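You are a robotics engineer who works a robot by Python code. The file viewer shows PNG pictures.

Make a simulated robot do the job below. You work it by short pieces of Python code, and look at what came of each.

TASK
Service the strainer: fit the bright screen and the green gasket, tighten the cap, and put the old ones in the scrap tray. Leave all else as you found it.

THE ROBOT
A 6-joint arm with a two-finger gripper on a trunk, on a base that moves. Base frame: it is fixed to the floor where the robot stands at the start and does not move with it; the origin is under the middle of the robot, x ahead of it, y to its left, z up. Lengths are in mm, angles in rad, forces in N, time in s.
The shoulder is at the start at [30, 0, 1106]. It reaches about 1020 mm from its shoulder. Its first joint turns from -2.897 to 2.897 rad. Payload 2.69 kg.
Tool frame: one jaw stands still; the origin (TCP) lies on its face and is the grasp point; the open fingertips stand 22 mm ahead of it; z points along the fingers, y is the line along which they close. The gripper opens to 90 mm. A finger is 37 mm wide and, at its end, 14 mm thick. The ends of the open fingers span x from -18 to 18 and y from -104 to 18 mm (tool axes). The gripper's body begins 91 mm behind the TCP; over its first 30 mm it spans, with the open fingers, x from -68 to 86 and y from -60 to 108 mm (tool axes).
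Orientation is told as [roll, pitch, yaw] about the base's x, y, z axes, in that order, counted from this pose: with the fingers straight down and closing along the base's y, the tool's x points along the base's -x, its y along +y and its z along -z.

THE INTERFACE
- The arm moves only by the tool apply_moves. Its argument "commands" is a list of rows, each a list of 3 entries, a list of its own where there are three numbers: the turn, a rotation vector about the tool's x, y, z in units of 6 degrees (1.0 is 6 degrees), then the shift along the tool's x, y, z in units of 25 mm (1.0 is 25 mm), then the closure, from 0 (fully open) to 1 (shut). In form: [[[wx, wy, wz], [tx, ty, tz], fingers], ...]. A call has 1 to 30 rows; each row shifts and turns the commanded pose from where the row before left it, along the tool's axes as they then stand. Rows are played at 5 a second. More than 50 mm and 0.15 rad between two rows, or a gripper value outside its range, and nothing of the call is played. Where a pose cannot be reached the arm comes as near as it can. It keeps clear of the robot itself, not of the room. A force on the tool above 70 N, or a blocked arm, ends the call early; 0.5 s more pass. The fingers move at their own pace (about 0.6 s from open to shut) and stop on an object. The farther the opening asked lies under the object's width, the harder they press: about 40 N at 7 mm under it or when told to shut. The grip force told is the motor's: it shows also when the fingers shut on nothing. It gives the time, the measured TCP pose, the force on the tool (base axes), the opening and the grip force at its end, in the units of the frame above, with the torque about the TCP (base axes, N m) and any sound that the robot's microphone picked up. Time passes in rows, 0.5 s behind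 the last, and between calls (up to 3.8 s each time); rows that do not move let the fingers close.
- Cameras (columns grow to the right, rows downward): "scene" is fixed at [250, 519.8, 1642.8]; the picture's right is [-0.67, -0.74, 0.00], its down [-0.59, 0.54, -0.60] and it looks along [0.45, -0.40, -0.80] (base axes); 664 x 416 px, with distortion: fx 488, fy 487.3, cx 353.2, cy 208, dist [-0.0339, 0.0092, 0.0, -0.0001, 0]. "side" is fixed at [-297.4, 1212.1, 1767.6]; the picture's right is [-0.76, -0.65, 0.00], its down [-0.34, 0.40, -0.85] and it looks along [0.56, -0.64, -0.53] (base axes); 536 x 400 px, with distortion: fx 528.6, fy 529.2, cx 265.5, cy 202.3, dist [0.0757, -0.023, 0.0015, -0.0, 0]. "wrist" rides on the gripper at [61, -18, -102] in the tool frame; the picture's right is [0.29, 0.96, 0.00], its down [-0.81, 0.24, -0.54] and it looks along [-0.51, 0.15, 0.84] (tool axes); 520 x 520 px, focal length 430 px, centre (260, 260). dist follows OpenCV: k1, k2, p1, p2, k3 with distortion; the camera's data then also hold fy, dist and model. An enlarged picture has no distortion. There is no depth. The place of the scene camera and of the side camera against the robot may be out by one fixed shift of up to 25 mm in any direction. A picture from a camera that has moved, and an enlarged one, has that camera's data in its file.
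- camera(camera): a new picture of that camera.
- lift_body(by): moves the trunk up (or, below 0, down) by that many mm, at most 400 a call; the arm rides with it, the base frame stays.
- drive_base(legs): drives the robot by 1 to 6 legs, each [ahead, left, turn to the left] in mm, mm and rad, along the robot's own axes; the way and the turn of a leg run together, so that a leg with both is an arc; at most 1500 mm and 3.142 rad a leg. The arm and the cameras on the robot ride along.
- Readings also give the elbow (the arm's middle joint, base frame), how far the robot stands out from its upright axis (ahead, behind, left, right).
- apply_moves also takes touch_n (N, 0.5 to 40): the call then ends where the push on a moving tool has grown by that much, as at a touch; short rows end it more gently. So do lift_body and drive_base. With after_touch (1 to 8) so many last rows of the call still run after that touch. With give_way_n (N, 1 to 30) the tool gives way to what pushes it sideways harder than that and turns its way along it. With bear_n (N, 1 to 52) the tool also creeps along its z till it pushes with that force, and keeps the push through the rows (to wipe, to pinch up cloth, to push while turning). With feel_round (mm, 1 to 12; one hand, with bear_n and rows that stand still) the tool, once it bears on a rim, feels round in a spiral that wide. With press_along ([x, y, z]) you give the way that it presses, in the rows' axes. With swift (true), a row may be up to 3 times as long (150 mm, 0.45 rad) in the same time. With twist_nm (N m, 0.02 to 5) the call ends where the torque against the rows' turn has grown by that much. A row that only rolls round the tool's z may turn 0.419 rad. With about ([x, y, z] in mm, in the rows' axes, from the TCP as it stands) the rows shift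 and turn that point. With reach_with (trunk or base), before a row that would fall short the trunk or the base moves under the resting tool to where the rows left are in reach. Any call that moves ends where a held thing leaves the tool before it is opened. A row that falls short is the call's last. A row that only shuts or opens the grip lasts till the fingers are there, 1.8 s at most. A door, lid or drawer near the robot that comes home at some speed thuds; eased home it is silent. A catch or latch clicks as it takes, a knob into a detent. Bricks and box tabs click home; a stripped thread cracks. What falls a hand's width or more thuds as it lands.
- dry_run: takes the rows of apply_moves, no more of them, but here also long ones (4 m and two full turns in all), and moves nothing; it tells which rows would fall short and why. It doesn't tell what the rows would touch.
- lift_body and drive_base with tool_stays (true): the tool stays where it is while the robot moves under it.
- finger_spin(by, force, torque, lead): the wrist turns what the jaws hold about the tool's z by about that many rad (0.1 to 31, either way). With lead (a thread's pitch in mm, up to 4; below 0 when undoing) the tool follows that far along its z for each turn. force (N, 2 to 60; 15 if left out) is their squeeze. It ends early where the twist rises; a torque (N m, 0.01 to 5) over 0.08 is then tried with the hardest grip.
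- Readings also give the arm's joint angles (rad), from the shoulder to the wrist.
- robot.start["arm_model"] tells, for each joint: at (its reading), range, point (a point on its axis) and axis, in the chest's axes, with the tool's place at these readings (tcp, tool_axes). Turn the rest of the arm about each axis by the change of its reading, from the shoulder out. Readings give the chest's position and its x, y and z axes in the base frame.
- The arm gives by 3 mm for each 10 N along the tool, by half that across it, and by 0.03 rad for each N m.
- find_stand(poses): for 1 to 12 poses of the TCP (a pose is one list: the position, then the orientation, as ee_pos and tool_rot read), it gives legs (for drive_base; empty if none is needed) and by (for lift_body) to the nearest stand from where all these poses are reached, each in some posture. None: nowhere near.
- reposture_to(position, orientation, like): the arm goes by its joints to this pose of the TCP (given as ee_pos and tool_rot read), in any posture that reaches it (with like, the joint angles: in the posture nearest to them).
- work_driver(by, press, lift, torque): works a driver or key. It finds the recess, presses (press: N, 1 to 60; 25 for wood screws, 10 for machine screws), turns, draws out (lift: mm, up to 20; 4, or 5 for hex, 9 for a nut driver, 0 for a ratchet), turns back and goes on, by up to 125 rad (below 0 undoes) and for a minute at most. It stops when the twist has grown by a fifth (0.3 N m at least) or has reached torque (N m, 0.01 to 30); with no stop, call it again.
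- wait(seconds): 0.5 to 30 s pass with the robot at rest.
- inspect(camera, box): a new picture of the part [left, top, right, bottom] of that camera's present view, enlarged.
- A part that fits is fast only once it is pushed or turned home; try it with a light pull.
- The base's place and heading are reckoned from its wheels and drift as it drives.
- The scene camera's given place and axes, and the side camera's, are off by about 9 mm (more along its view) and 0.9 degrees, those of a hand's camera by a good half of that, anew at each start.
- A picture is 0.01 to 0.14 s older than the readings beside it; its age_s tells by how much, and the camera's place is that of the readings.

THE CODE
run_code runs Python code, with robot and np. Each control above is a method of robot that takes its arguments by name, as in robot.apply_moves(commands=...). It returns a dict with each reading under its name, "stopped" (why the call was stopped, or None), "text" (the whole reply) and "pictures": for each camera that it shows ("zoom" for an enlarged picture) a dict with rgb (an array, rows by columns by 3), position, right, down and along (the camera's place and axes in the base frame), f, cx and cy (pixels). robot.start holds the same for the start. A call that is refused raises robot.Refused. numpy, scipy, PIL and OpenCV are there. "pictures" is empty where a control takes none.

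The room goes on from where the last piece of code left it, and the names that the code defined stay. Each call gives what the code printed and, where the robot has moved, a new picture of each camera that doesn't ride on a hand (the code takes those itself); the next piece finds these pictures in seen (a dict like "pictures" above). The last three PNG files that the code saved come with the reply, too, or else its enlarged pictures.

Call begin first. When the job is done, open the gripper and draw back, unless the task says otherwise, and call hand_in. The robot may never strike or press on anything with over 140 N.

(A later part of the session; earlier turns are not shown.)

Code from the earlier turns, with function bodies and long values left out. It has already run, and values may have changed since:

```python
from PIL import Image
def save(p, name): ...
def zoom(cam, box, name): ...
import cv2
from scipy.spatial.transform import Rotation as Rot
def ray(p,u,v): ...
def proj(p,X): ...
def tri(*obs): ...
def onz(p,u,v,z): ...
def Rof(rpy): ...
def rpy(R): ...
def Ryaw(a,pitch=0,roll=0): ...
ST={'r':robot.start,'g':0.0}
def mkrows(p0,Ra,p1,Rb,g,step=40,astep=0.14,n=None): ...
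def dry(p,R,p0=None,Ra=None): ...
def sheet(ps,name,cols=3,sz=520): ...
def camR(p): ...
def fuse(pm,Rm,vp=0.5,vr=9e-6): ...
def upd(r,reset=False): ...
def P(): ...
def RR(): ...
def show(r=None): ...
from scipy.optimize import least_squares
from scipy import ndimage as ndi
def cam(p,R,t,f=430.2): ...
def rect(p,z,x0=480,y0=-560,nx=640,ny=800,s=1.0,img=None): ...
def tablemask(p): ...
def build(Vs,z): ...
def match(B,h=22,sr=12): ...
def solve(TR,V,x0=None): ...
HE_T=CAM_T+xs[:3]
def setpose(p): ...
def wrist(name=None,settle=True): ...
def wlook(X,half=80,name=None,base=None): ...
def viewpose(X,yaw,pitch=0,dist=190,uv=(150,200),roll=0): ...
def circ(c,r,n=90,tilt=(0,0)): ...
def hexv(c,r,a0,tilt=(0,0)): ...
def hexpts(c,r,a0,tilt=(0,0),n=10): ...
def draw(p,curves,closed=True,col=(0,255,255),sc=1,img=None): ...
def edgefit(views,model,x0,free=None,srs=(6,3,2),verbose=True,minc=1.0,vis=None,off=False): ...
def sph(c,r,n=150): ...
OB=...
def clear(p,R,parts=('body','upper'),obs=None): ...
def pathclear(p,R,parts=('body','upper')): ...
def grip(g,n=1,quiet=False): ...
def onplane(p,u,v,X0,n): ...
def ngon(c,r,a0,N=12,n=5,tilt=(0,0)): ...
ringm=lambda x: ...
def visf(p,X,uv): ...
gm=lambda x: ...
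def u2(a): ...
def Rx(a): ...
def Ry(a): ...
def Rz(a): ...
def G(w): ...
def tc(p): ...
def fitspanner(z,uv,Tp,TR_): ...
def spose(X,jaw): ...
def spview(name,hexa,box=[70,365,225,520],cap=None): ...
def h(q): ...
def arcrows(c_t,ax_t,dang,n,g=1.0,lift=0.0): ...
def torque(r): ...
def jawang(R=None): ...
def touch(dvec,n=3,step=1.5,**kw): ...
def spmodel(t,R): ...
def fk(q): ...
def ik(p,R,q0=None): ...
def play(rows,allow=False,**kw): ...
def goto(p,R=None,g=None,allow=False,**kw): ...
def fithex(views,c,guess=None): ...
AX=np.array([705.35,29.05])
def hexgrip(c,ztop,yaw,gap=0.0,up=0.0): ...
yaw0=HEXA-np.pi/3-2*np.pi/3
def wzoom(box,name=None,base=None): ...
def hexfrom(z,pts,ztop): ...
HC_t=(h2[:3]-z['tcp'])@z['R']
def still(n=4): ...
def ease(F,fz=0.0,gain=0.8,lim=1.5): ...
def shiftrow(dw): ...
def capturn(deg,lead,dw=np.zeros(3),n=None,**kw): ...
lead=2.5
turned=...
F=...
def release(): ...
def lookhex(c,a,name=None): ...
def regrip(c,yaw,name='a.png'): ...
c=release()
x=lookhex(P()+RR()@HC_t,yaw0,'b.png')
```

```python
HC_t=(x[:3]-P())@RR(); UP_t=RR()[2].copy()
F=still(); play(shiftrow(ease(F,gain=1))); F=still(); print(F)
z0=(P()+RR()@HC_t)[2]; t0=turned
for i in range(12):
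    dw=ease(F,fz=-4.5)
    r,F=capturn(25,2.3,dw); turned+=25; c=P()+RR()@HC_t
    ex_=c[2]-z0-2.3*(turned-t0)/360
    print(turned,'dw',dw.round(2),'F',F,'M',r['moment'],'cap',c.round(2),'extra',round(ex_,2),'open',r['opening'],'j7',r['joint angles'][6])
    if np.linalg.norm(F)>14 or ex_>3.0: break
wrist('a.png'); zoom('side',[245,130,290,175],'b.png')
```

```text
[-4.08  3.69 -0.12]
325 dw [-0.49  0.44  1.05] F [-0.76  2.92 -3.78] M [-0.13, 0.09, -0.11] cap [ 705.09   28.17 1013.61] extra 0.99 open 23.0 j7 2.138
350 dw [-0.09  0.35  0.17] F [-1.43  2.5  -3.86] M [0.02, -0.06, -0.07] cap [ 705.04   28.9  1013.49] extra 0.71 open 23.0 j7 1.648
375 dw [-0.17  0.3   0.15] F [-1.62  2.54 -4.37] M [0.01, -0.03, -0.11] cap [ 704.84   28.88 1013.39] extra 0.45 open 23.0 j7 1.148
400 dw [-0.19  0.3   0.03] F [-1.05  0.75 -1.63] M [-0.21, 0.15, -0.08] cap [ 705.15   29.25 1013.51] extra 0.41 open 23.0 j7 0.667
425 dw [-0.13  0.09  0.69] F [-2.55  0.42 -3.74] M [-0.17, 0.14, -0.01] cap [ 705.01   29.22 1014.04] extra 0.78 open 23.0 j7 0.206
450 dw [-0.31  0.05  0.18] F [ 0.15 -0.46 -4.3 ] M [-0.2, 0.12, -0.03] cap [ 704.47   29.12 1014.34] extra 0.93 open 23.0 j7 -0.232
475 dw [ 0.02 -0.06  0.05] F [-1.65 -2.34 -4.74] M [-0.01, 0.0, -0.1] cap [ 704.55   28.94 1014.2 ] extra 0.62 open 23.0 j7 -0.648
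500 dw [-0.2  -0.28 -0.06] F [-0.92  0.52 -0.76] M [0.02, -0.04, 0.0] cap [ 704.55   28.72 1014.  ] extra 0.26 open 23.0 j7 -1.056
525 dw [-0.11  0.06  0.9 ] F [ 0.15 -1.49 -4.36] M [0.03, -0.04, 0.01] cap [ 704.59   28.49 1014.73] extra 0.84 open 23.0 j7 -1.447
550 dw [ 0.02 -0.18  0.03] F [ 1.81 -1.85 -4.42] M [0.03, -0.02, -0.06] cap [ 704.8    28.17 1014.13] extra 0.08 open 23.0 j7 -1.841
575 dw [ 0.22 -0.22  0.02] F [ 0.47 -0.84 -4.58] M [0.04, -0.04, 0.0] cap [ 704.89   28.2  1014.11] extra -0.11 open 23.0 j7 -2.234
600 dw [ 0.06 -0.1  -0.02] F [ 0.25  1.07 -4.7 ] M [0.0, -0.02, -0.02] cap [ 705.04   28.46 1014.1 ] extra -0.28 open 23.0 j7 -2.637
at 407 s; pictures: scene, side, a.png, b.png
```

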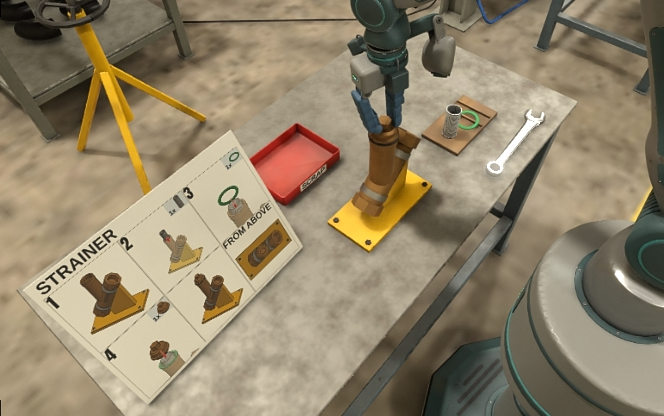

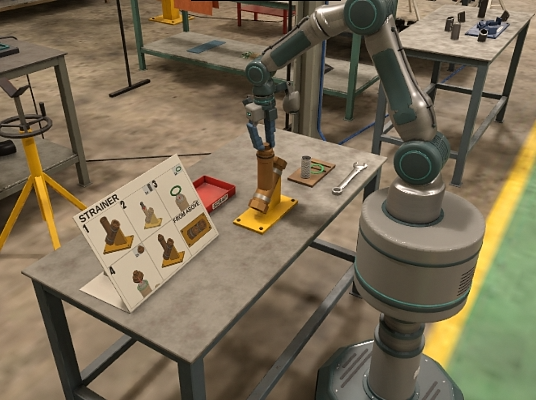

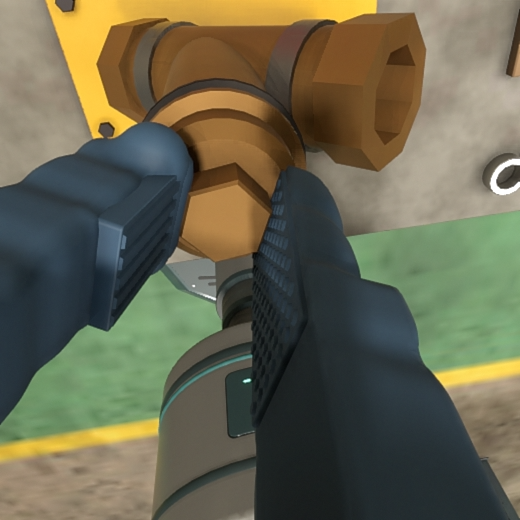

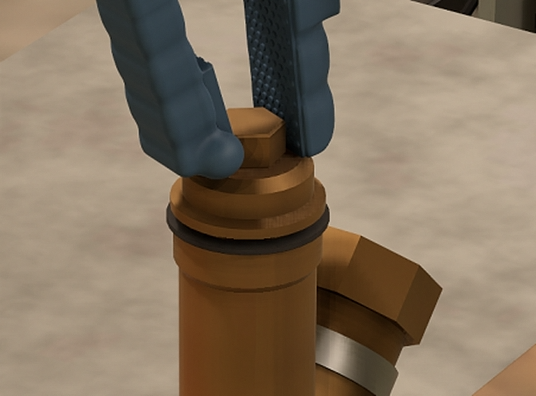

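```python
def stroke(maxn=12,fz=-4.5):
    global HC_t,UP_t,turned
    x=lookhex(P()+RR()@HC_t,rpy(RR())[2]); HC_t=(x[:3]-P())@RR(); UP_t=RR()[2].copy(); print(HC_t)
    F=still(); play(shiftrow(ease(F,gain=1))); F=still(); print(F)
    z0=(P()+RR()@HC_t)[2]; t0=turned
    for i in range(maxn):
        dw=ease(F,fz=fz)
        r,F=capturn(25,2.0,dw); turned+=25; c=P()+RR()@HC_t
        ex_=c[2]-z0-2.0*(turned-t0)/360
        print(turned,'dw',dw.round(2),'F',F,'M',r['moment'],'cap',c.round(2),'extra',round(ex_,2),'open',r['opening'],'j7',r['joint angles'][6],[l for l in r['text'].split('\n') if 'heard' in l])
        if np.linalg.norm(F)>14 or ex_>3.0: break
c=release(); print(c)
x=regrip(np.array([*AX,1013.9]),yaw0)
stroke()
wrist('a.png'); zoom('side',[245,130,290,175],'b.png')
```

```text
[ 704.716   28.32  1012.976]
fit [ 705.533   27.936 1014.31    12.8     -2.356] n 52 med 0.04 
t 426.8 pos [714.8, 19.9, 1021.9] est [ 714.8   19.9 1021.9] rot [ 0.103 -0.005 -2.356] F [-0.1, 0.3, 0.9] M [-0.04, -0.01, 0.0] open 32.1 ff 0.0 stop stopped in row 10: the force on the tool changed by as much as was asked; the commanded pose now lies on the row's line, as far along as the tool got
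tip [ 716.3   18.2 1000. ]
t 429.5 pos [712.6, 21.3, 1022.9] est [ 714.    20.4 1022.7] rot [ 0.103 -0.004 -2.356] F [-4.2, 3.3, 0.3] M [-0.06, -0.11, -0.01] open 23.0 ff 39.3 stop None
fit [ 706.387   27.664 1014.208   12.8     -2.353] n 58 med 0.09 
[ -0.002 -11.096   7.487]
[-1.94  1.14 -0.08]
625 dw [-0.23  0.14  1.06] F [-3.22  1.12  0.01] M [0.02, -0.04, -0.05] cap [ 705.39   28.04 1014.81] extra 0.54 open 23.0 j7 2.143 []
650 dw [-0.39  0.13  1.08] F [-2.48  1.37 -3.84] M [0.03, -0.06, -0.06] cap [ 704.96   28.15 1015.61] extra 1.21 open 23.0 j7 1.658 []
675 dw [-0.3   0.16  0.16] F [-1.64  1.4  -3.87] M [0.01, -0.05, -0.08] cap [ 704.68   28.57 1015.79] extra 1.24 open 23.0 j7 1.166 []
700 dw [-0.2   0.17  0.15] F [-3.23  0.57 -4.03] M [0.02, -0.04, -0.05] cap [ 704.73   28.55 1015.85] extra 1.17 open 23.0 j7 0.679 []
725 dw [-0.39  0.07  0.11] F [-2.33  0.24 -3.5 ] M [0.02, -0.05, -0.06] cap [ 704.77   28.88 1015.78] extra 0.96 open 23.0 j7 0.222 []
750 dw [-0.28  0.03  0.24] F [-0.6   0.16 -3.53] M [0.03, -0.01, -0.01] cap [ 704.65   28.99 1015.97] extra 1.01 open 23.0 j7 -0.215 []
775 dw [-0.07  0.02  0.23] F [-1.26 -2.34 -4.31] M [0.0, -0.01, -0.07] cap [ 704.75   28.84 1016.24] extra 1.14 open 23.0 j7 -0.628 []
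800 dw [-0.15 -0.28  0.05] F [ 1.79 -2.53 -4.43] M [0.0, -0.04, -0.05] cap [ 704.6    28.39 1016.16] extra 0.92 open 23.0 j7 -1.033 []
825 dw [ 0.21 -0.3   0.02] F [ 0.55 -0.52 -1.05] M [0.0, -0.06, 0.01] cap [ 704.56   28.37 1016.08] extra 0.7 open 23.0 j7 -1.428 []
850 dw [ 0.07 -0.06  0.83] F [ 3.2  -0.44 -3.78] M [0.02, 0.01, -0.05] cap [ 704.8    28.28 1016.66] extra 1.14 open 23.0 j7 -1.824 []
875 dw [ 0.38 -0.05  0.17] F [ 2.87 -1.5  -4.3 ] M [0.01, -0.02, -0.11] cap [ 704.74   28.13 1016.83] extra 1.18 open 23.0 j7 -2.218 []
900 dw [ 0.34 -0.18  0.05] F [ 1.49  0.69 -3.88] M [0.03, -0.05, -0.03] cap [ 705.51   27.99 1016.81] extra 1.01 open 23.0 j7 -2.627 []
at 456 s; pictures: scene, side, a.png, b.png
```

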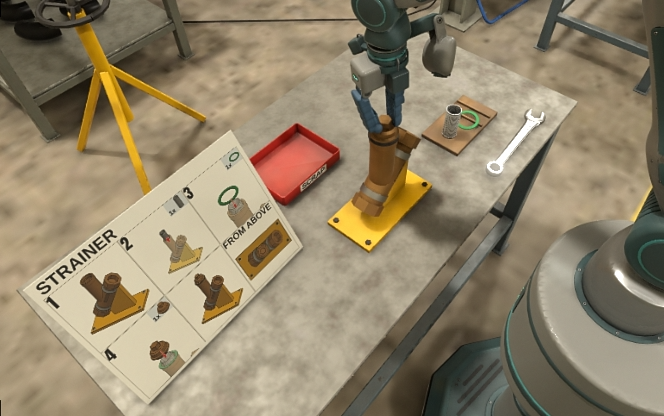

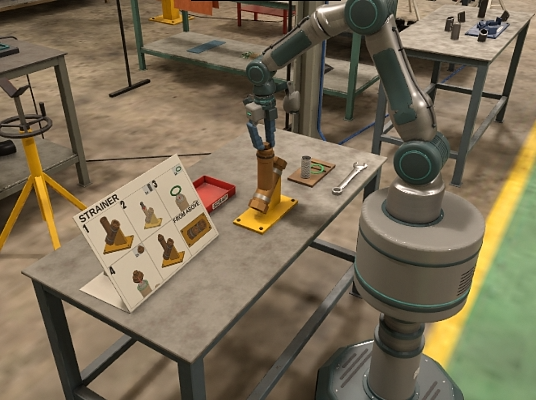

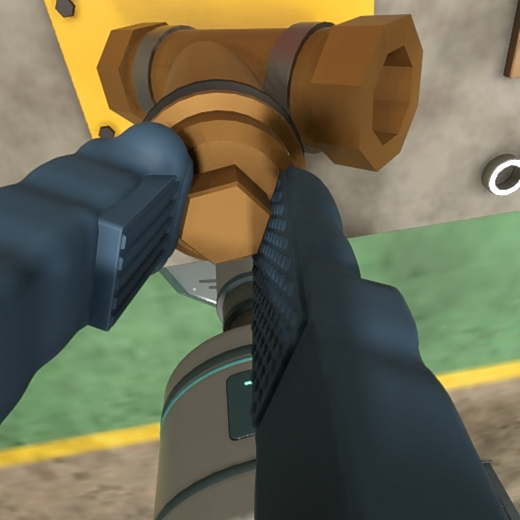

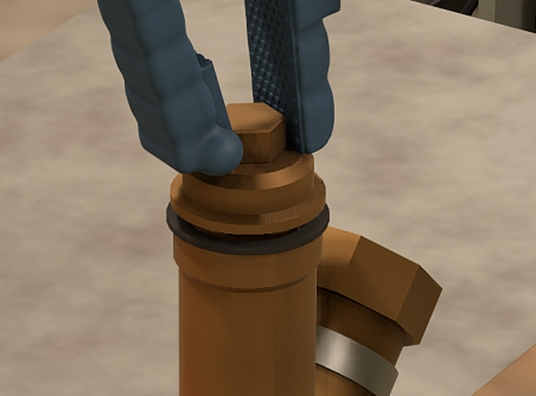

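```python
def pulltest():
    for i in range(4):
        play(shiftrow(np.array([0,0,0.6]))); F=still(); print('pull',F,(P()+RR()@HC_t).round(2))
        if F[2]<-6: return False
    return True
free=pulltest()
if not free:
    play(shiftrow(np.array([0,0,-0.6])))
    c=release(); print(c)
    x=regrip(np.array([*AX,1015.8]),yaw0)
    stroke(fz=-5)
wrist('a.png'); zoom('side',[245,130,290,175],'b.png')
```

```text
pull [ 2.04  0.61 -3.95] [ 705.48   28.18 1017.25]
pull [ 1.92 -0.87 -6.82] [ 705.48   28.18 1017.85]
[ 705.715   28.085 1015.907]
fit [ 705.919   27.116 1016.259   12.8     -2.359] n 55 med 0.04 
t 477.0 pos [712.8, 19.5, 1024.2] est [ 712.8   19.5 1024.2] rot [ 0.104 -0.001 -2.357] F [1.1, -0.1, 0.3] M [-0.04, 0.01, 0.02] open 32.4 ff 0.1 stop stopped in row 11: the force on the tool changed by as much as was asked; the commanded pose now lies on the row's line, as far along as the tool got
tip [ 714.4   17.9 1002.3]
t 479.2 pos [711.6, 21.4, 1025.4] est [ 712.9   20.1 1025.3] rot [ 0.105 -0.002 -2.357] F [-4.0, 3.3, -0.9] M [-0.04, -0.11, -0.01] open 23.1 ff 39.8 stop None
fit [ 705.842   27.942 1016.955   12.8     -2.358] n 58 med 0.08 
[  0.289 -11.095   7.519]
[-2.33  1.57  0.07]
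925 dw [-0.28  0.19  1.22] F [-2.83 -0.68 -0.09] M [0.03, -0.05, -0.06] cap [ 705.27   28.53 1017.87] extra 0.81 open 23.1 j7 2.15 []
950 dw [-0.34 -0.08  1.18] F [-2.14  0.8  -3.67] M [0.01, -0.07, -0.05] cap [ 704.92   28.48 1018.37] extra 1.18 open 23.1 j7 1.663 []
975 dw [-0.26  0.1   0.32] F [ 1.5   0.35 -3.66] M [0.0, -0.06, -0.03] cap [ 704.96   28.66 1018.3 ] extra 0.97 open 23.1 j7 1.166 []
1000 dw [0.18 0.04 0.32] F [-2.01  0.05 -3.69] M [-0.02, -0.02, -0.06] cap [ 705.27   28.53 1017.91] extra 0.44 open 23.1 j7 0.677 []
1025 dw [-0.24  0.01  0.31] F [ 0.13  0.1  -1.84] M [0.04, 0.02, 0.0] cap [ 705.26   28.53 1018.64] extra 1.03 open 23.1 j7 0.215 []
1050 dw [0.02 0.01 0.76] F [-0.37 -0.04 -1.59] M [0.0, -0.01, -0.02] cap [ 705.5    28.23 1019.41] extra 1.66 open 23.1 j7 -0.223 []
1075 dw [-0.04 -0.    0.82] F [-0.03 -0.04 -1.83] M [0.04, 0.0, 0.0] cap [ 705.21   28.6  1020.83] extra 2.94 open 23.1 j7 -0.635 []
1100 dw [-0.   -0.    0.76] F [ 0.07 -0.28 -2.2 ] M [0.01, -0.02, -0.06] cap [ 705.06   28.78 1022.29] extra 4.26 open 23.1 j7 -1.042 []
at 498 s; pictures: scene, side, a.png, b.png
```

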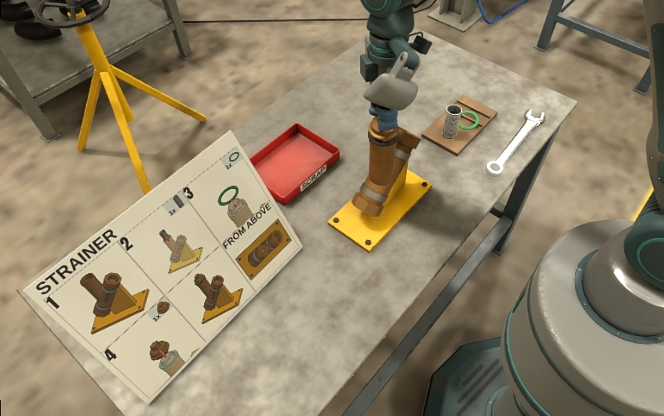

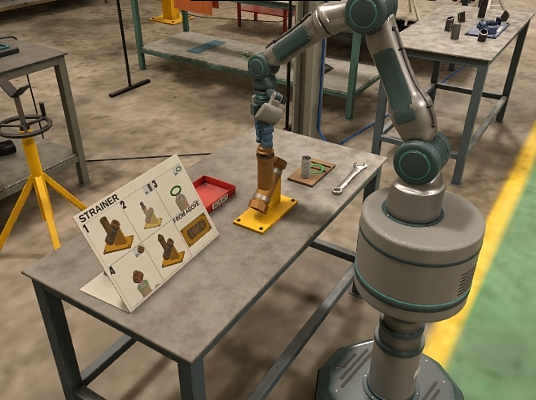

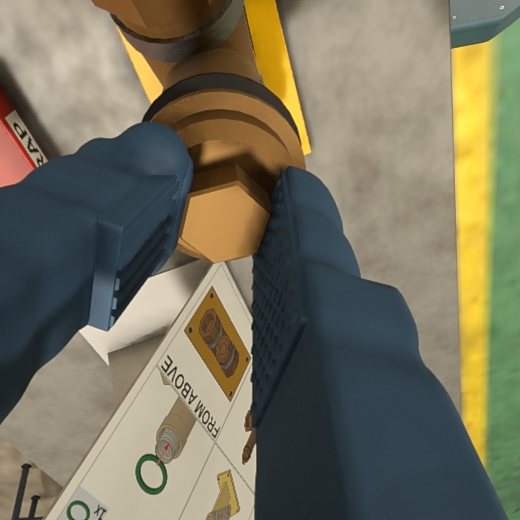

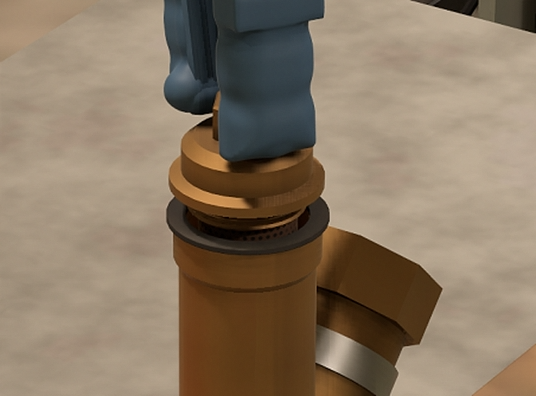

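```python
goto(P()+[0,0,20],step=1.5,touch_n=3)
zoom('side',[245,125,290,170],'a.png')
goto(P()+[0,0,35],step=4,touch_n=3)
zoom('side',[240,120,290,170],'b.png'); zoom('scene',[355,85,415,155],'c.png')
```

```text
t 500.8 pos [695.4, 32.9, 1050.0] est [ 696.1   33.3 1051. ] rot [ 0.113 -0.008  1.129] F [-0.4, 0.8, -1.6] M [0.02, 0.03, -0.01] open 23.1 ff 38.6 stop None
t 503.0 pos [696.4, 31.9, 1086.6] est [ 696.1   33.  1086.1] rot [ 0.113 -0.008  1.129] F [-0.1, -0.2, -1.1] M [0.04, -0.03, -0.01] open 23.1 ff 39.0 stop None
at 503 s; pictures: scene, side, a.png, b.png, c.png
```

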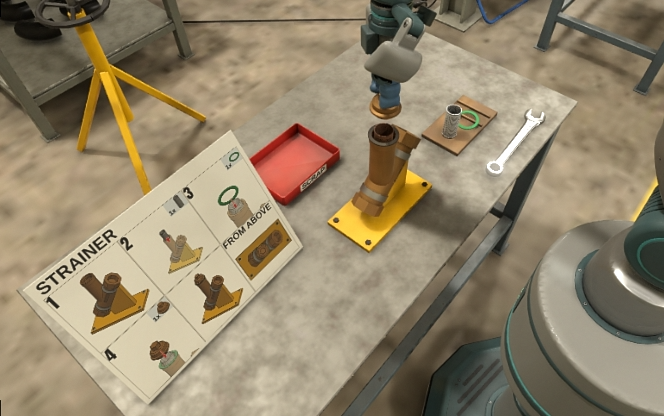

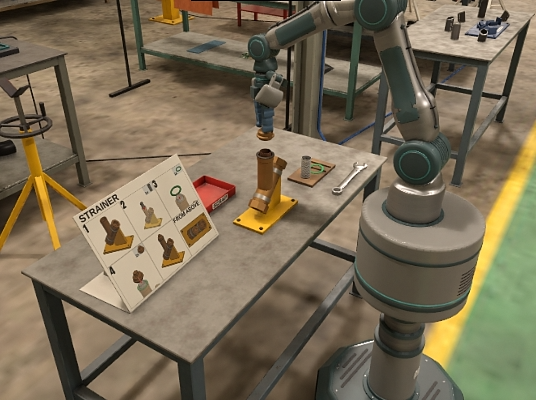

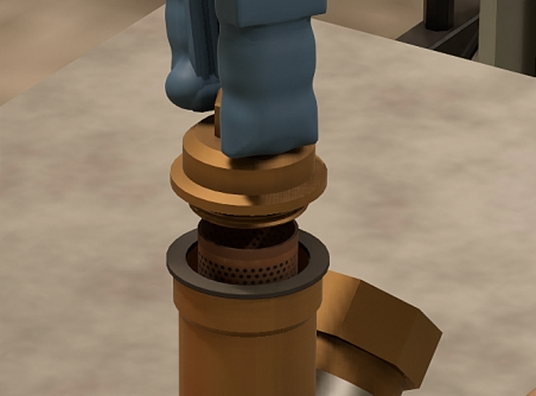

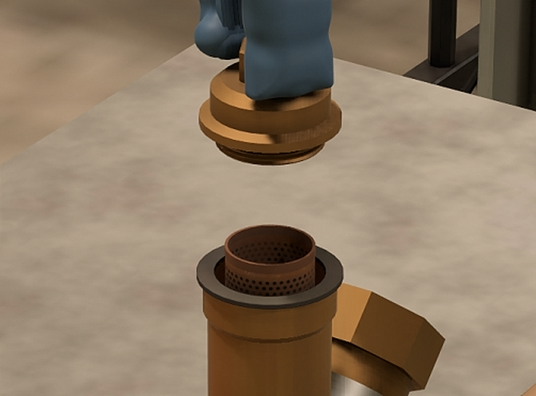

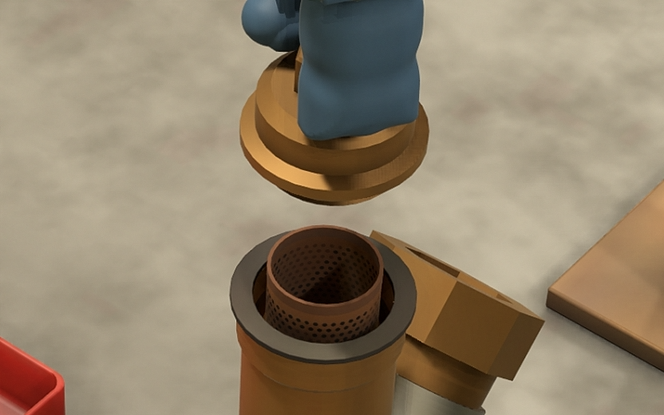

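```python
x=lookhex(P()+RR()@HC_t,rpy(RR())[2],'a.png'); print((x[:3]-P())@RR(),HC_t, RR()@UP_t)
Rc=RR(); Rc=Rot.from_rotvec(np.cross(Rc@UP_t,[0,0,1])).as_matrix()@Rc
CAPT=np.array([590,-150,783.])
goto([580,-140,1080],Rc,step=25)
goto(CAPT+[0,0,30]-Rc@HC_t,Rc,step=25)
r=touch([0,0,-36],n=3,step=1.2)
print('hex top',P()+RR()@HC_t, still())
zoom('side',[290,150,360,220],'b.png')
```

```text
fit [ 705.299   28.316 1077.619   12.8      1.127] n 60 med 0.18 
[  0.372 -11.067   7.388] [  0.289 -11.095   7.519] [ 0.003 -0.007  1.   ]
t 506.0 pos [579.3, -140.0, 1079.5] est [ 579.6 -140.  1079.7] rot [ 0.109 -0.003  1.129] F [-0.2, 0.1, -1.6] M [0.01, 0.0, 0.0] open 23.1 ff 38.6 stop None
t 509.3 pos [583.0, -146.4, 821.8] est [ 582.4 -146.1  821.8] rot [ 0.108 -0.003  1.129] F [-0.8, 0.1, -2.9] M [-0.02, 0.03, -0.01] open 23.1 ff 38.5 stop None
t 515.4 pos [581.7, -146.3, 790.6] est [ 581.7 -146.3  790.6] rot [ 0.109 -0.003  1.129] F [-0.9, 0.2, -2.6] M [0.04, -0.01, -0.03] open 23.1 ff 39.4 stop stopped in row 28: the force on the tool changed by as much as was asked; the commanded pose now lies on the row's line, as far along as the tool got
hex top [ 590.822 -150.903  781.894] [-0.09 -0.1  -1.82]
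at 516 s; pictures: scene, side, a.png, b.png
```

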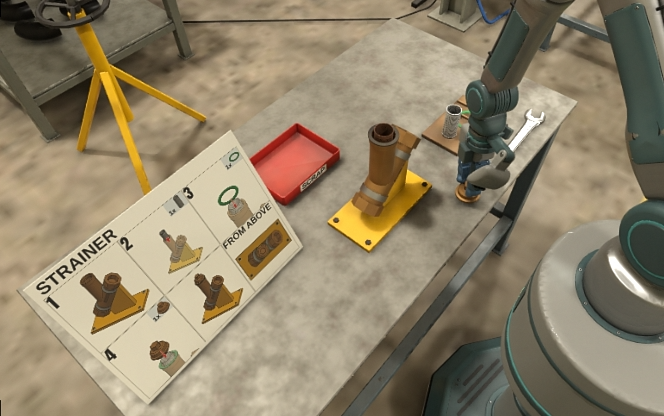

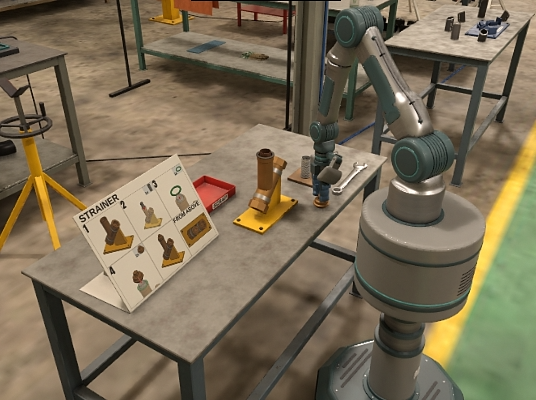

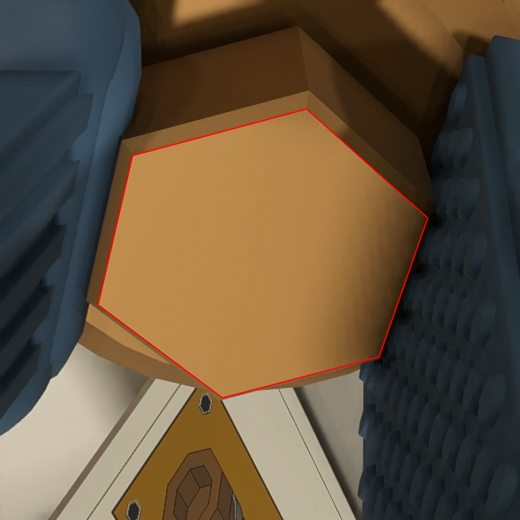

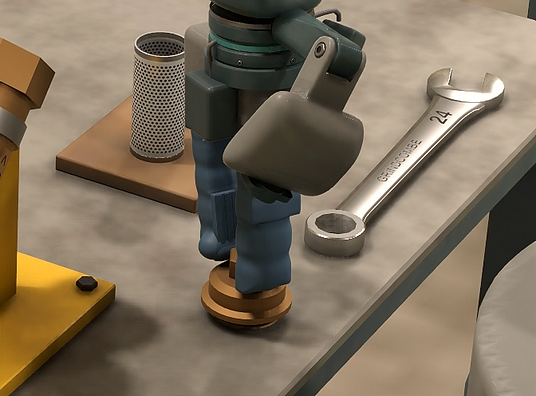

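```python
for i in range(4):
    play(shiftrow(np.array([0,0,-0.4]))); F=still(); print(F)
    if F[2]>-0.8: break
CAPT=P()+RR()@HC_t; CAPYAW=rpy(RR())[2]
grip(G(31),2)
yd=RR()[:,1].copy(); yd[2]=0
goto(P()+2*yd+[0,0,0.5]); goto(P()+[0,0,25],step=7)
x=lookhex(CAPT,CAPYAW); CAPT=x[:3].copy(); CAPYAW=x[4]
OB['cap']=circ(CAPT-[0,0,5],30,16)
goto([580,-140,1070],step=35,g=0)
LEG=np.array([*AX,980.])
OB['leg']=np.vstack([circ([*AX,z],31,24) for z in range(850,991,10)])
GV=[]
for a in (1.6,0.3,-1.0,-2.2):
    p,R=viewpose(LEG,a,dist=190,uv=(150,190))
    goto(p,R,fingers=True)
    GV.append(wlook(LEG,half=95))
sheet(GV,'a.png',cols=2)
```

```text
[ 0.13  0.05 -0.61]
t 518.5 pos [581.3, -146.9, 789.8] est [ 581.5 -146.7  790. ] rot [ 0.109 -0.003  1.129] F [-1.2, 0.6, 0.3] M [0.04, 0.02, -0.01] open 31.0 ff 0.0 stop None
t 519.2 pos [580.7, -146.0, 790.9] est [ 580.1 -145.9  790.6] rot [ 0.109 -0.003  1.129] F [-0.7, 0.6, -0.8] M [0.01, -0.02, 0.02] open 31.0 ff 0.0 stop None
t 520.4 pos [579.3, -146.2, 816.5] est [ 579.8 -146.   815.9] rot [ 0.109 -0.003  1.129] F [-0.2, 0.0, -1.0] M [0.02, -0.02, 0.04] open 31.0 ff 0.1 stop None
fit [ 591.331 -151.402  782.134   12.8      1.128] n 60 med 0.06 
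t 523.1 pos [579.0, -138.6, 1070.0] est [ 579.3 -139.  1070. ] rot [ 0.105 -0.004  1.131] F [-0.1, 0.2, -1.2] M [0.0, 0.0, -0.01] open 89.6 ff 0.0 stop None
t 525.1 pos [664.9, 1.4, 1049.6] est [ 665.1    1.5 1050.1] rot [-0.001  0.001  1.598] F [-0.6, 0.4, -0.7] M [-0.03, -0.05, 0.0] open 89.6 ff 0.0 stop None
t 528.1 pos [668.1, 61.4, 1049.3] est [ 668.2   60.9 1050. ] rot [0.001 0.001 0.302] F [-0.4, -0.2, -0.1] M [0.0, -0.02, 0.03] open 89.6 ff 0.0 stop None
t 531.0 pos [724.9, 71.9, 1050.9] est [ 725.2   72.4 1050.9] rot [ 0.001 -0.    -1.002] F [0.2, 0.2, -1.1] M [0.03, -0.03, 0.0] open 89.6 ff 0.1 stop None
t 533.7 pos [754.4, 26.6, 1050.9] est [ 754.1   26.4 1050.9] rot [ 0.002 -0.    -2.203] F [-0.3, 0.3, 0.5] M [-0.02, -0.01, 0.02] open 89.6 ff 0.1 stop None
at 534 s; pictures: scene, side, a.png
```

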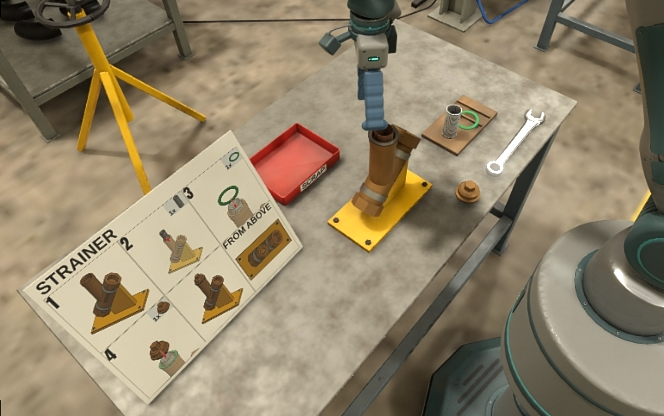

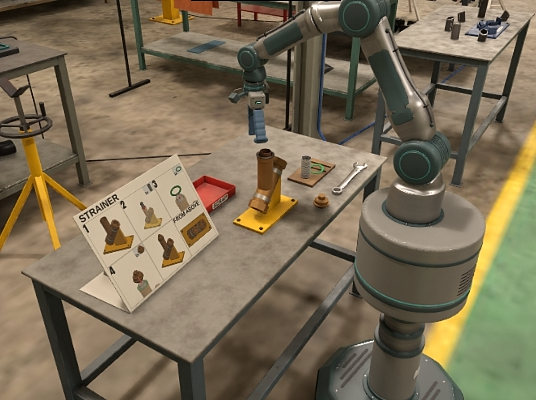

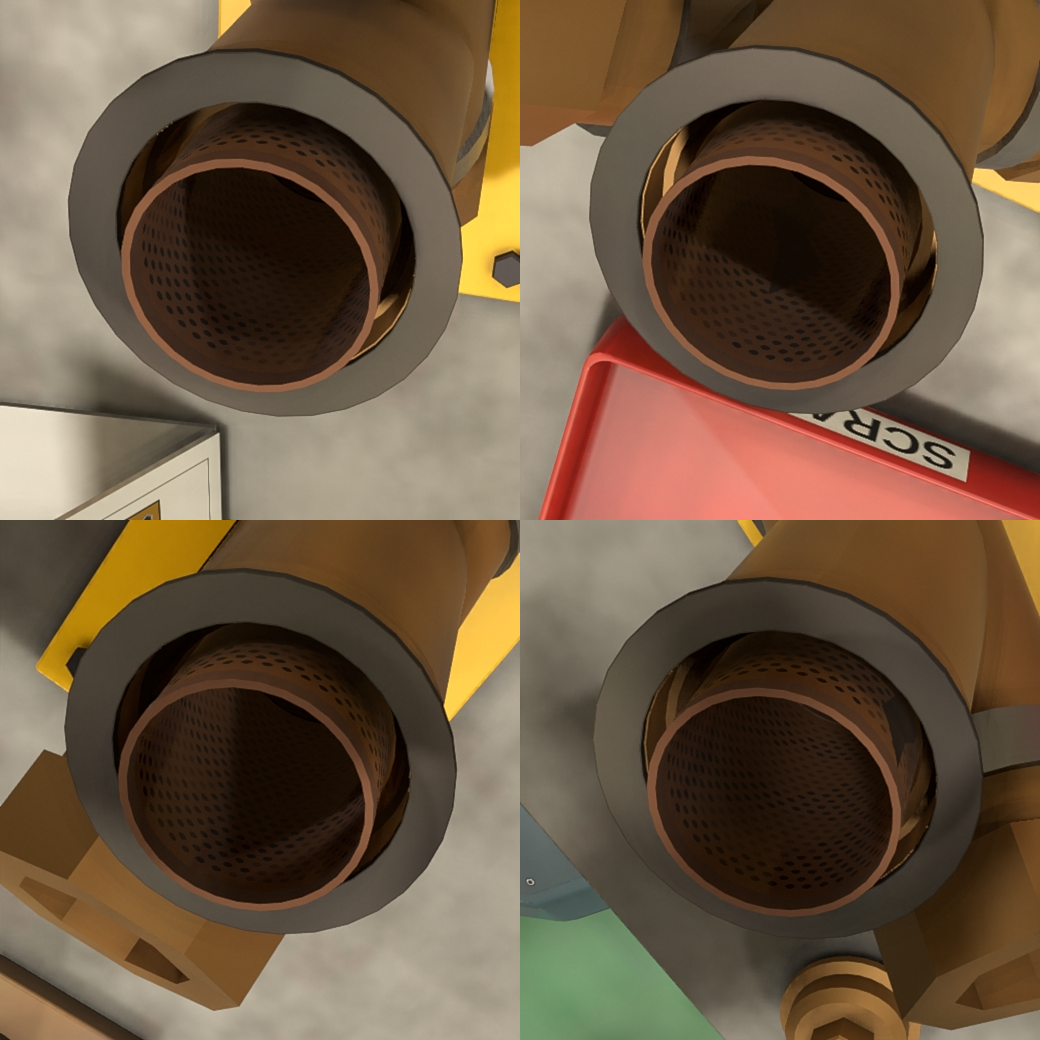

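```python
def ellc(pts):
    return pts
go=[[(69,200),(260,52),(461,260),(295,415)],[(70,200),(260,49),(463,255),(295,412)],[(66,210),(250,53),(456,250),(290,413)],[(74,220),(250,62),(461,255),(300,416)]]
si=[[(122,260),(238,159),(377,295),(265,391)],[(123,255),(238,156),(379,290),(265,388)],[(119,265),(235,160),(373,295),(262,390)],[(127,270),(240,168),(382,300),(270,395)]]
def circfit(views,pts,x0):
    s=least_squares(lambda x:[np.linalg.norm((onz(p,*q,x[2])-x[:3])[:2])-x[3] for p,o in zip(views,pts) for q in o],x0); print(s.x,np.abs(s.fun).max()); return s.x
g0=circfit(GV,go,[*AX,976,30.3]); s0=circfit(GV,si,[*AX,990,18.5])
def visg(p,X,uv):
    o=p['position']; t=(s0[2]-o[2])/(X[:,2]-o[2]); Y=o+(X-o)*t[:,None]
    return (np.linalg.norm(Y[:,:2]-s0[:2],axis=1)>s0[3]+0.7)|(X[:,2]>985)
mg=lambda x:[circ(x[:3],x[3]),circ(x[:3],x[4]),circ(x[5:8],x[8]),circ(x[5:8],x[9])]
fg=edgefit(GV,mg,[*g0,23,*s0,s0[3]-1.1],off=True,vis=visg,srs=(4,3,2,2))
sheet([draw(dict(p,cx=p['cx']+o[0],cy=p['cy']+o[1]),mg(fg)) for p,o in zip(GV,ST['off'])],'a.png',cols=2)
```

```text
[705.064  28.687 975.683  30.207] 0.8751597734264571
[705.125  28.615 987.842  18.641] 0.8519694172871439
fit [705.264  27.838 975.898  30.298  23.079 705.3    27.831 987.84   18.713  17.452] n 1281 med 0.27 ('off', array([-1.7,  7.3,  8.8,  0.6,  2.9, -5.4,  0.4, -0.1]))
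at 534 s; pictures: a.png
```

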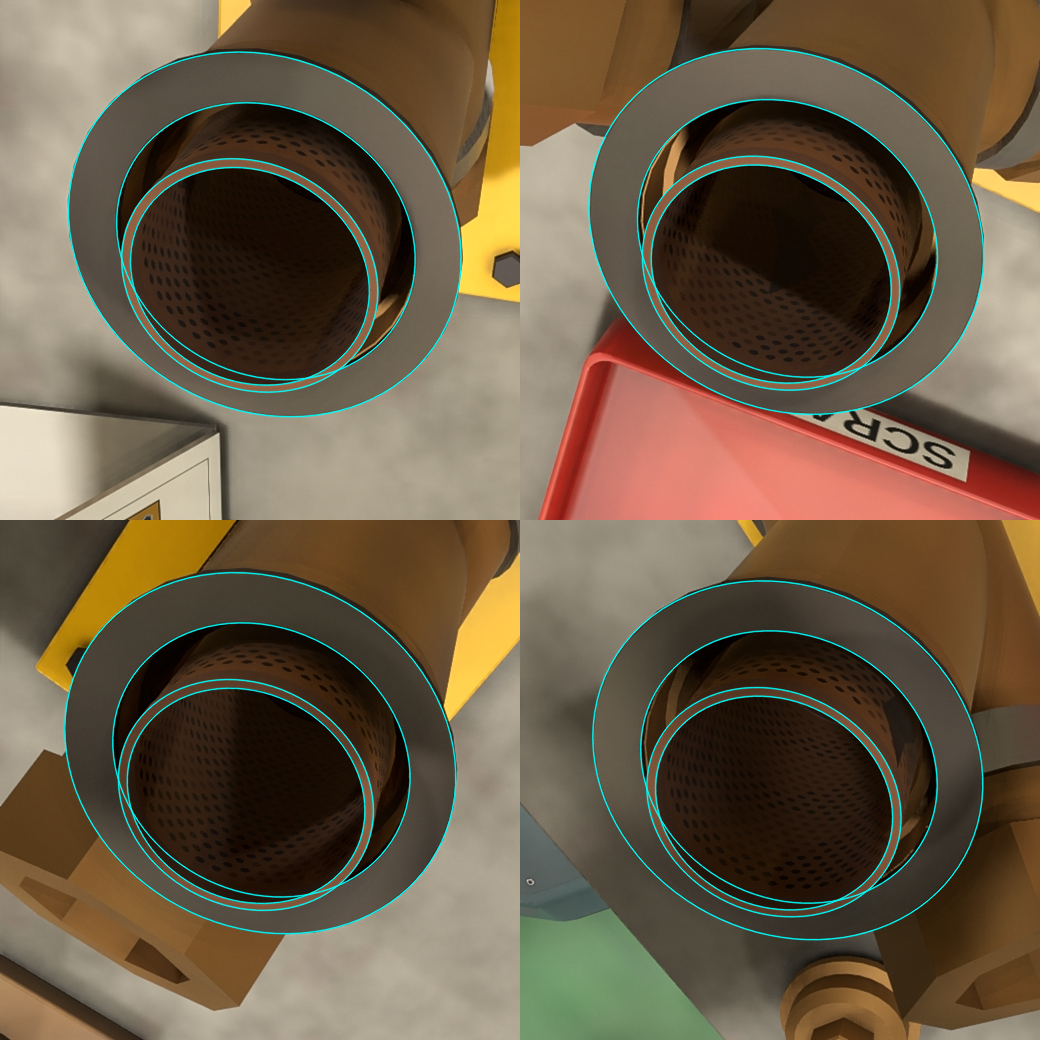

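```python
HE_T=HE_T+np.array([-0.1,-0.5,0]); AX=np.array([705.15,28.6]); HC_t=HC_t+[-0.1,-0.5,0]
TV=[]
goto([730,40,1100],Ryaw(-1.0))
for p,R in (([800,110,1100],Ryaw(-0.6)),([780,150,1100],Ryaw(0.1)@Ry(-0.15))):
    goto(p,R,fingers=True); TV.append(wrist())
def vis_rect(p,z):
    im=rect(p,z,x0=780,y0=-80,nx=560,ny=720,s=0.5)[0].copy()
    im[40::100]=(0,255,255); im[:,60::100]=(0,255,255); return im
Image.fromarray(np.vstack([np.hstack([vis_rect(p,z) for p in TV]) for z in (742,770)])).save('a.png')
sheet(TV,'b.png',cols=2)
```

```text
t 536.5 pos [730.4, 40.0, 1102.0] est [ 730.2   40.  1101.1] rot [-0.001  0.001 -1.   ] F [0.1, -0.5, 0.1] M [-0.06, 0.01, 0.0] open 89.6 ff 0.0 stop None
t 537.6 pos [801.0, 110.6, 1101.4] est [ 800.5  110.3 1100.7] rot [-0.001  0.002 -0.601] F [-0.8, -0.7, -0.6] M [0.0, 0.01, -0.01] open 89.6 ff 0.1 stop None
t 540.5 pos [779.7, 149.8, 1099.2] est [ 779.9  149.9 1099.7] rot [-0.    -0.151  0.099] F [0.4, 0.5, 0.0] M [0.01, -0.01, 0.03] open 89.6 ff 0.1 stop None
at 541 s; pictures: scene, side, a.png, b.png
```

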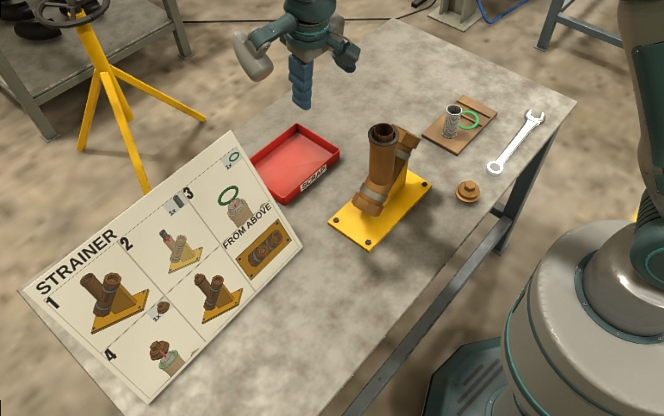

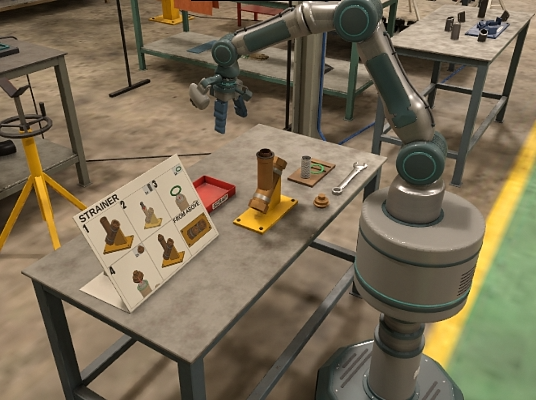

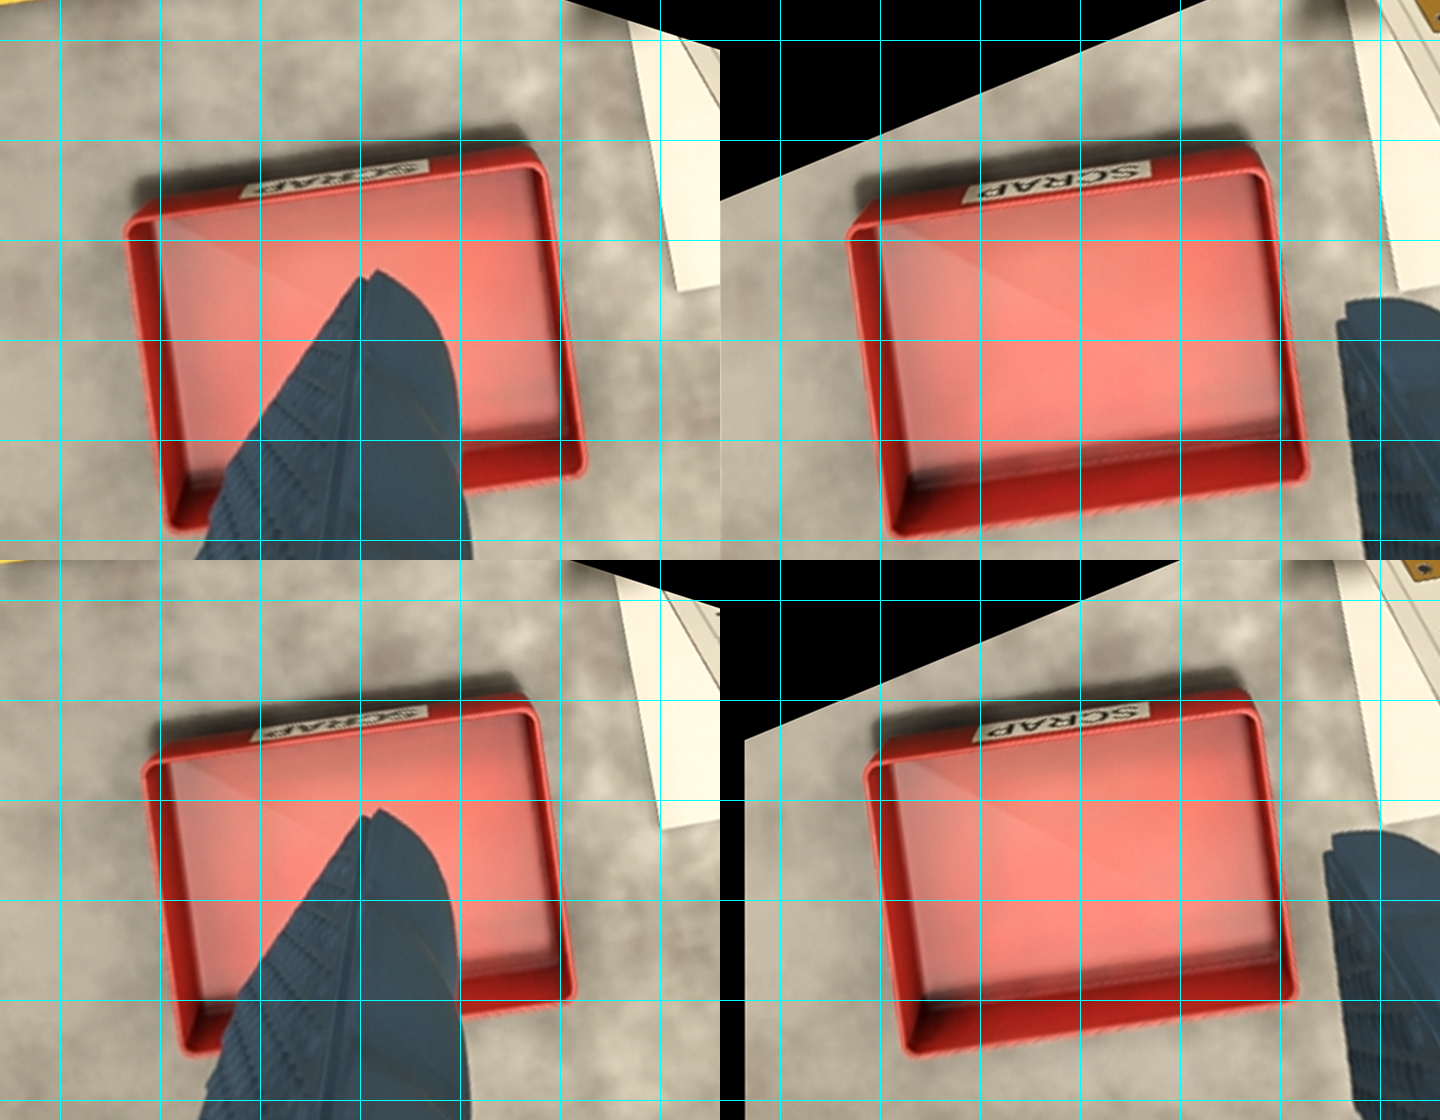

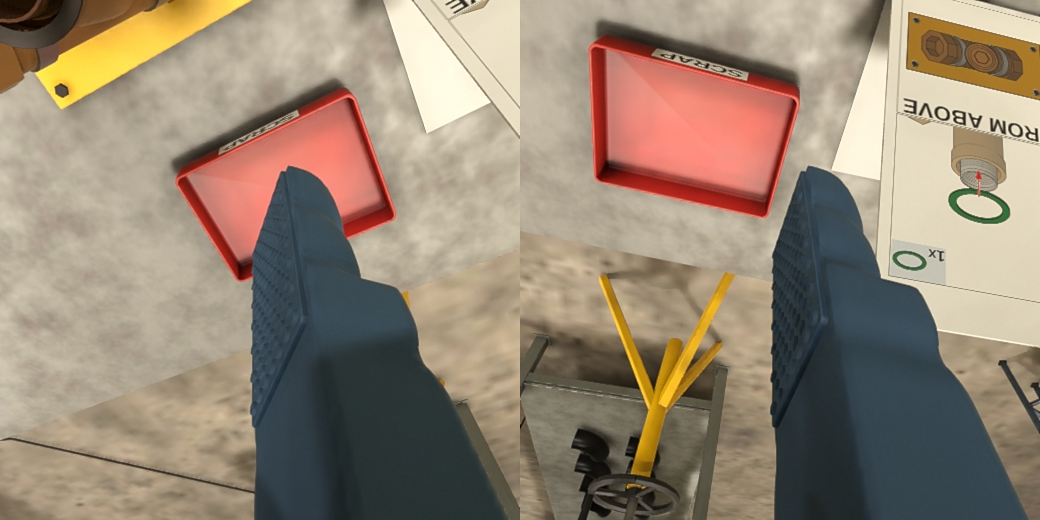

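```python
def ringgrip(c,rad,yaw,tau,zp,gap=0.0):
    R=Ryaw(yaw)@Rx(-tau); pt=np.array(c,float)+(rad+gap)*u2(yaw+np.pi/2)
    return pt-R@[0,0,zp],R
YG=np.radians(-81.5); TG=np.radians(7); GC=np.array([*AX,974.9])
p,R=ringgrip(GC,30.3,YG,TG,15.9,1.5)
goto([740,40,1090],R,g=G(69),fingers=True)
goto(p+[0,0,22],R,step=15)
w=wrist(); z=wlook(GC,half=130,base=w)
mg2=lambda x:[circ(x[:3],30.3),circ(x[:3],23.05),circ([x[0],x[1],x[2]+11.95],18.7),circ([x[0],x[1],x[2]+11.95],17.45)]
f=edgefit([z],mg2,[*AX,975.9],vis=visg,srs=(6,4,3,2))
Image.fromarray(draw(z,mg2(f),sc=2,col=(255,0,0))).save('a.png')
```

```text
t 544.4 pos [740.9, 39.1, 1089.2] est [ 740.6   39.4 1089.5] rot [ 0.123  0.003 -1.42 ] F [0.0, -0.6, 0.0] M [0.02, 0.0, 0.02] open 68.5 ff 0.1 stop None
t 546.0 pos [734.8, 32.8, 1012.9] est [ 734.7   32.9 1012.8] rot [ 0.123 -0.001 -1.422] F [0.3, -0.2, -1.1] M [0.0, 0.01, 0.01] open 68.5 ff 0.2 stop None
fit [706.071  28.186 975.783] n 322 med 0.25
at 547 s; pictures: scene, side, a.png
```

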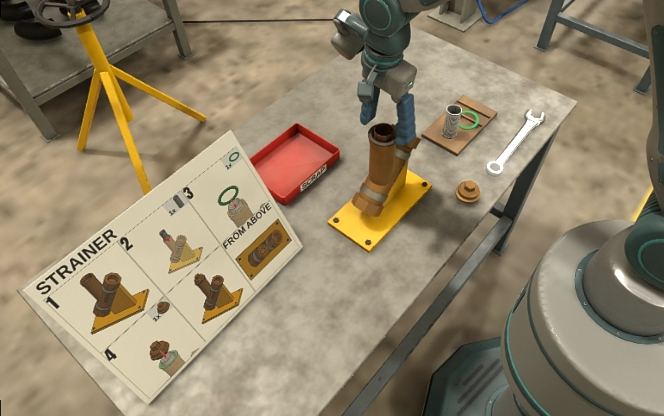

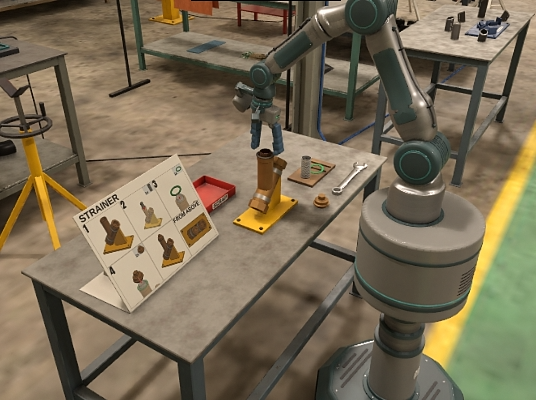

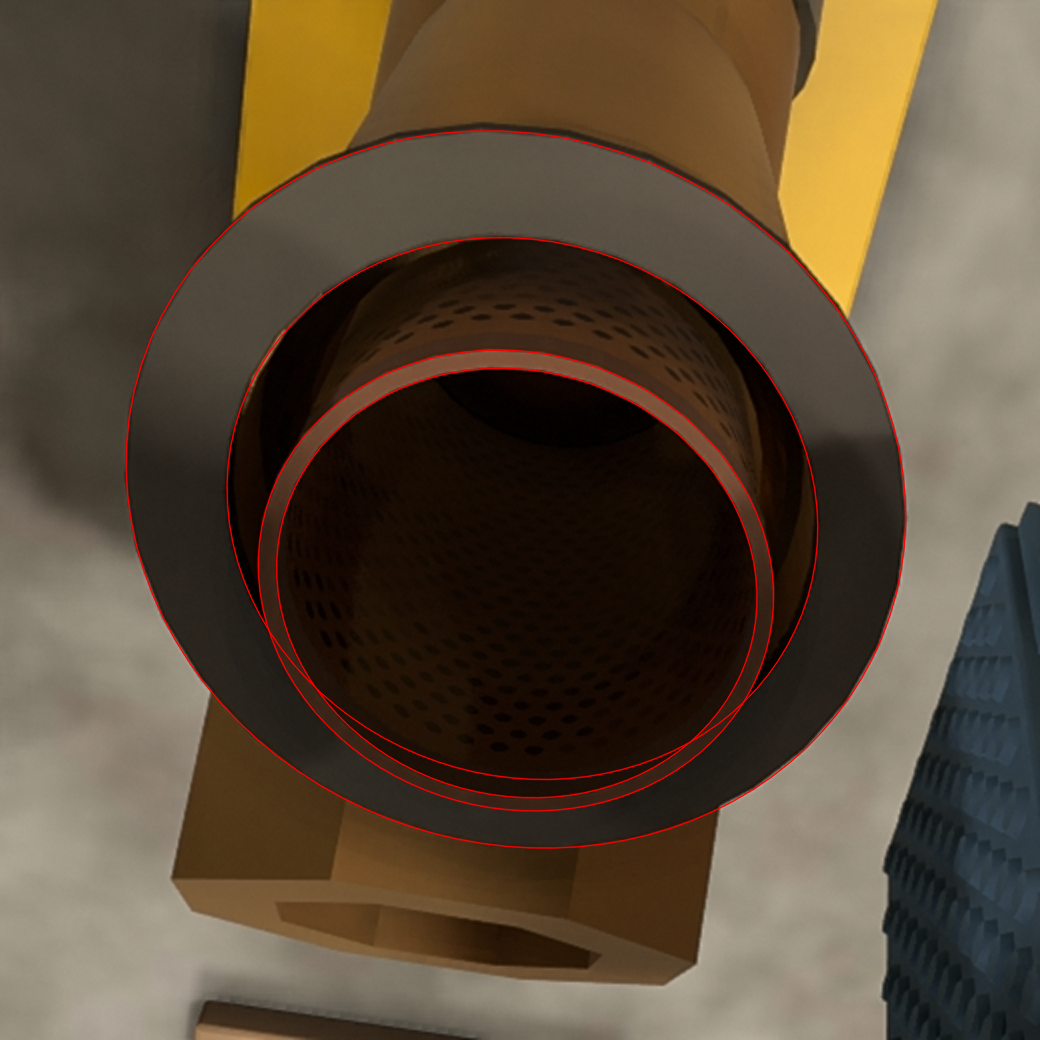

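```python
p,R=ringgrip(f-[0,0,1.0],30.3,YG,TG,15.9,0.9)
goto(p+[0,0,10]+1.0*u2(YG+np.pi/2),R,step=4,quiet=True)
goto(p+1.0*u2(YG+np.pi/2),R,step=1.5,touch_n=2.5)
goto(p,R)
r=play([[[0,0,0],[0,0,0],G(w_)] for w_ in (64,60.5,56.5,56.5,56.5)]); show()
w1=wrist(); zoom('side',[240,125,290,175],'b.png')
goto(P()+[0,0,5],step=0.7,touch_n=4)
w2=wrist(); sheet([w1,w2],'a.png',cols=2); zoom('side',[240,125,290,175],'c.png')
```

```text
t 549.4 pos [734.4, 32.8, 991.2] est [735.7  32.7 990.7] rot [ 0.122  0.    -1.423] F [-1.1, -0.4, 0.4] M [-0.01, -0.02, 0.0] open 68.5 ff 0.0 stop None
t 550.0 pos [734.6, 32.5, 990.2] est [734.9  32.5 990.5] rot [ 0.122  0.    -1.422] F [0.5, 0.2, 0.5] M [-0.05, -0.01, -0.03] open 68.5 ff 0.0 stop None
t 551.6 pos [734.8, 32.3, 990.7] est [734.9  32.5 990.5] rot [ 0.122 -0.    -1.423] F [0.0, -0.2, 0.5] M [0.02, -0.02, 0.0] open 58.8 ff 11.2 stop None
t 554.0 pos [734.3, 32.1, 995.0] est [734.8  32.4 995.5] rot [ 0.121 -0.002 -1.425] F [-0.1, -0.6, -0.7] M [0.01, 0.02, -0.01] open 58.8 ff 11.9 stop None
at 555 s; pictures: scene, side, b.png, a.png, c.png
```

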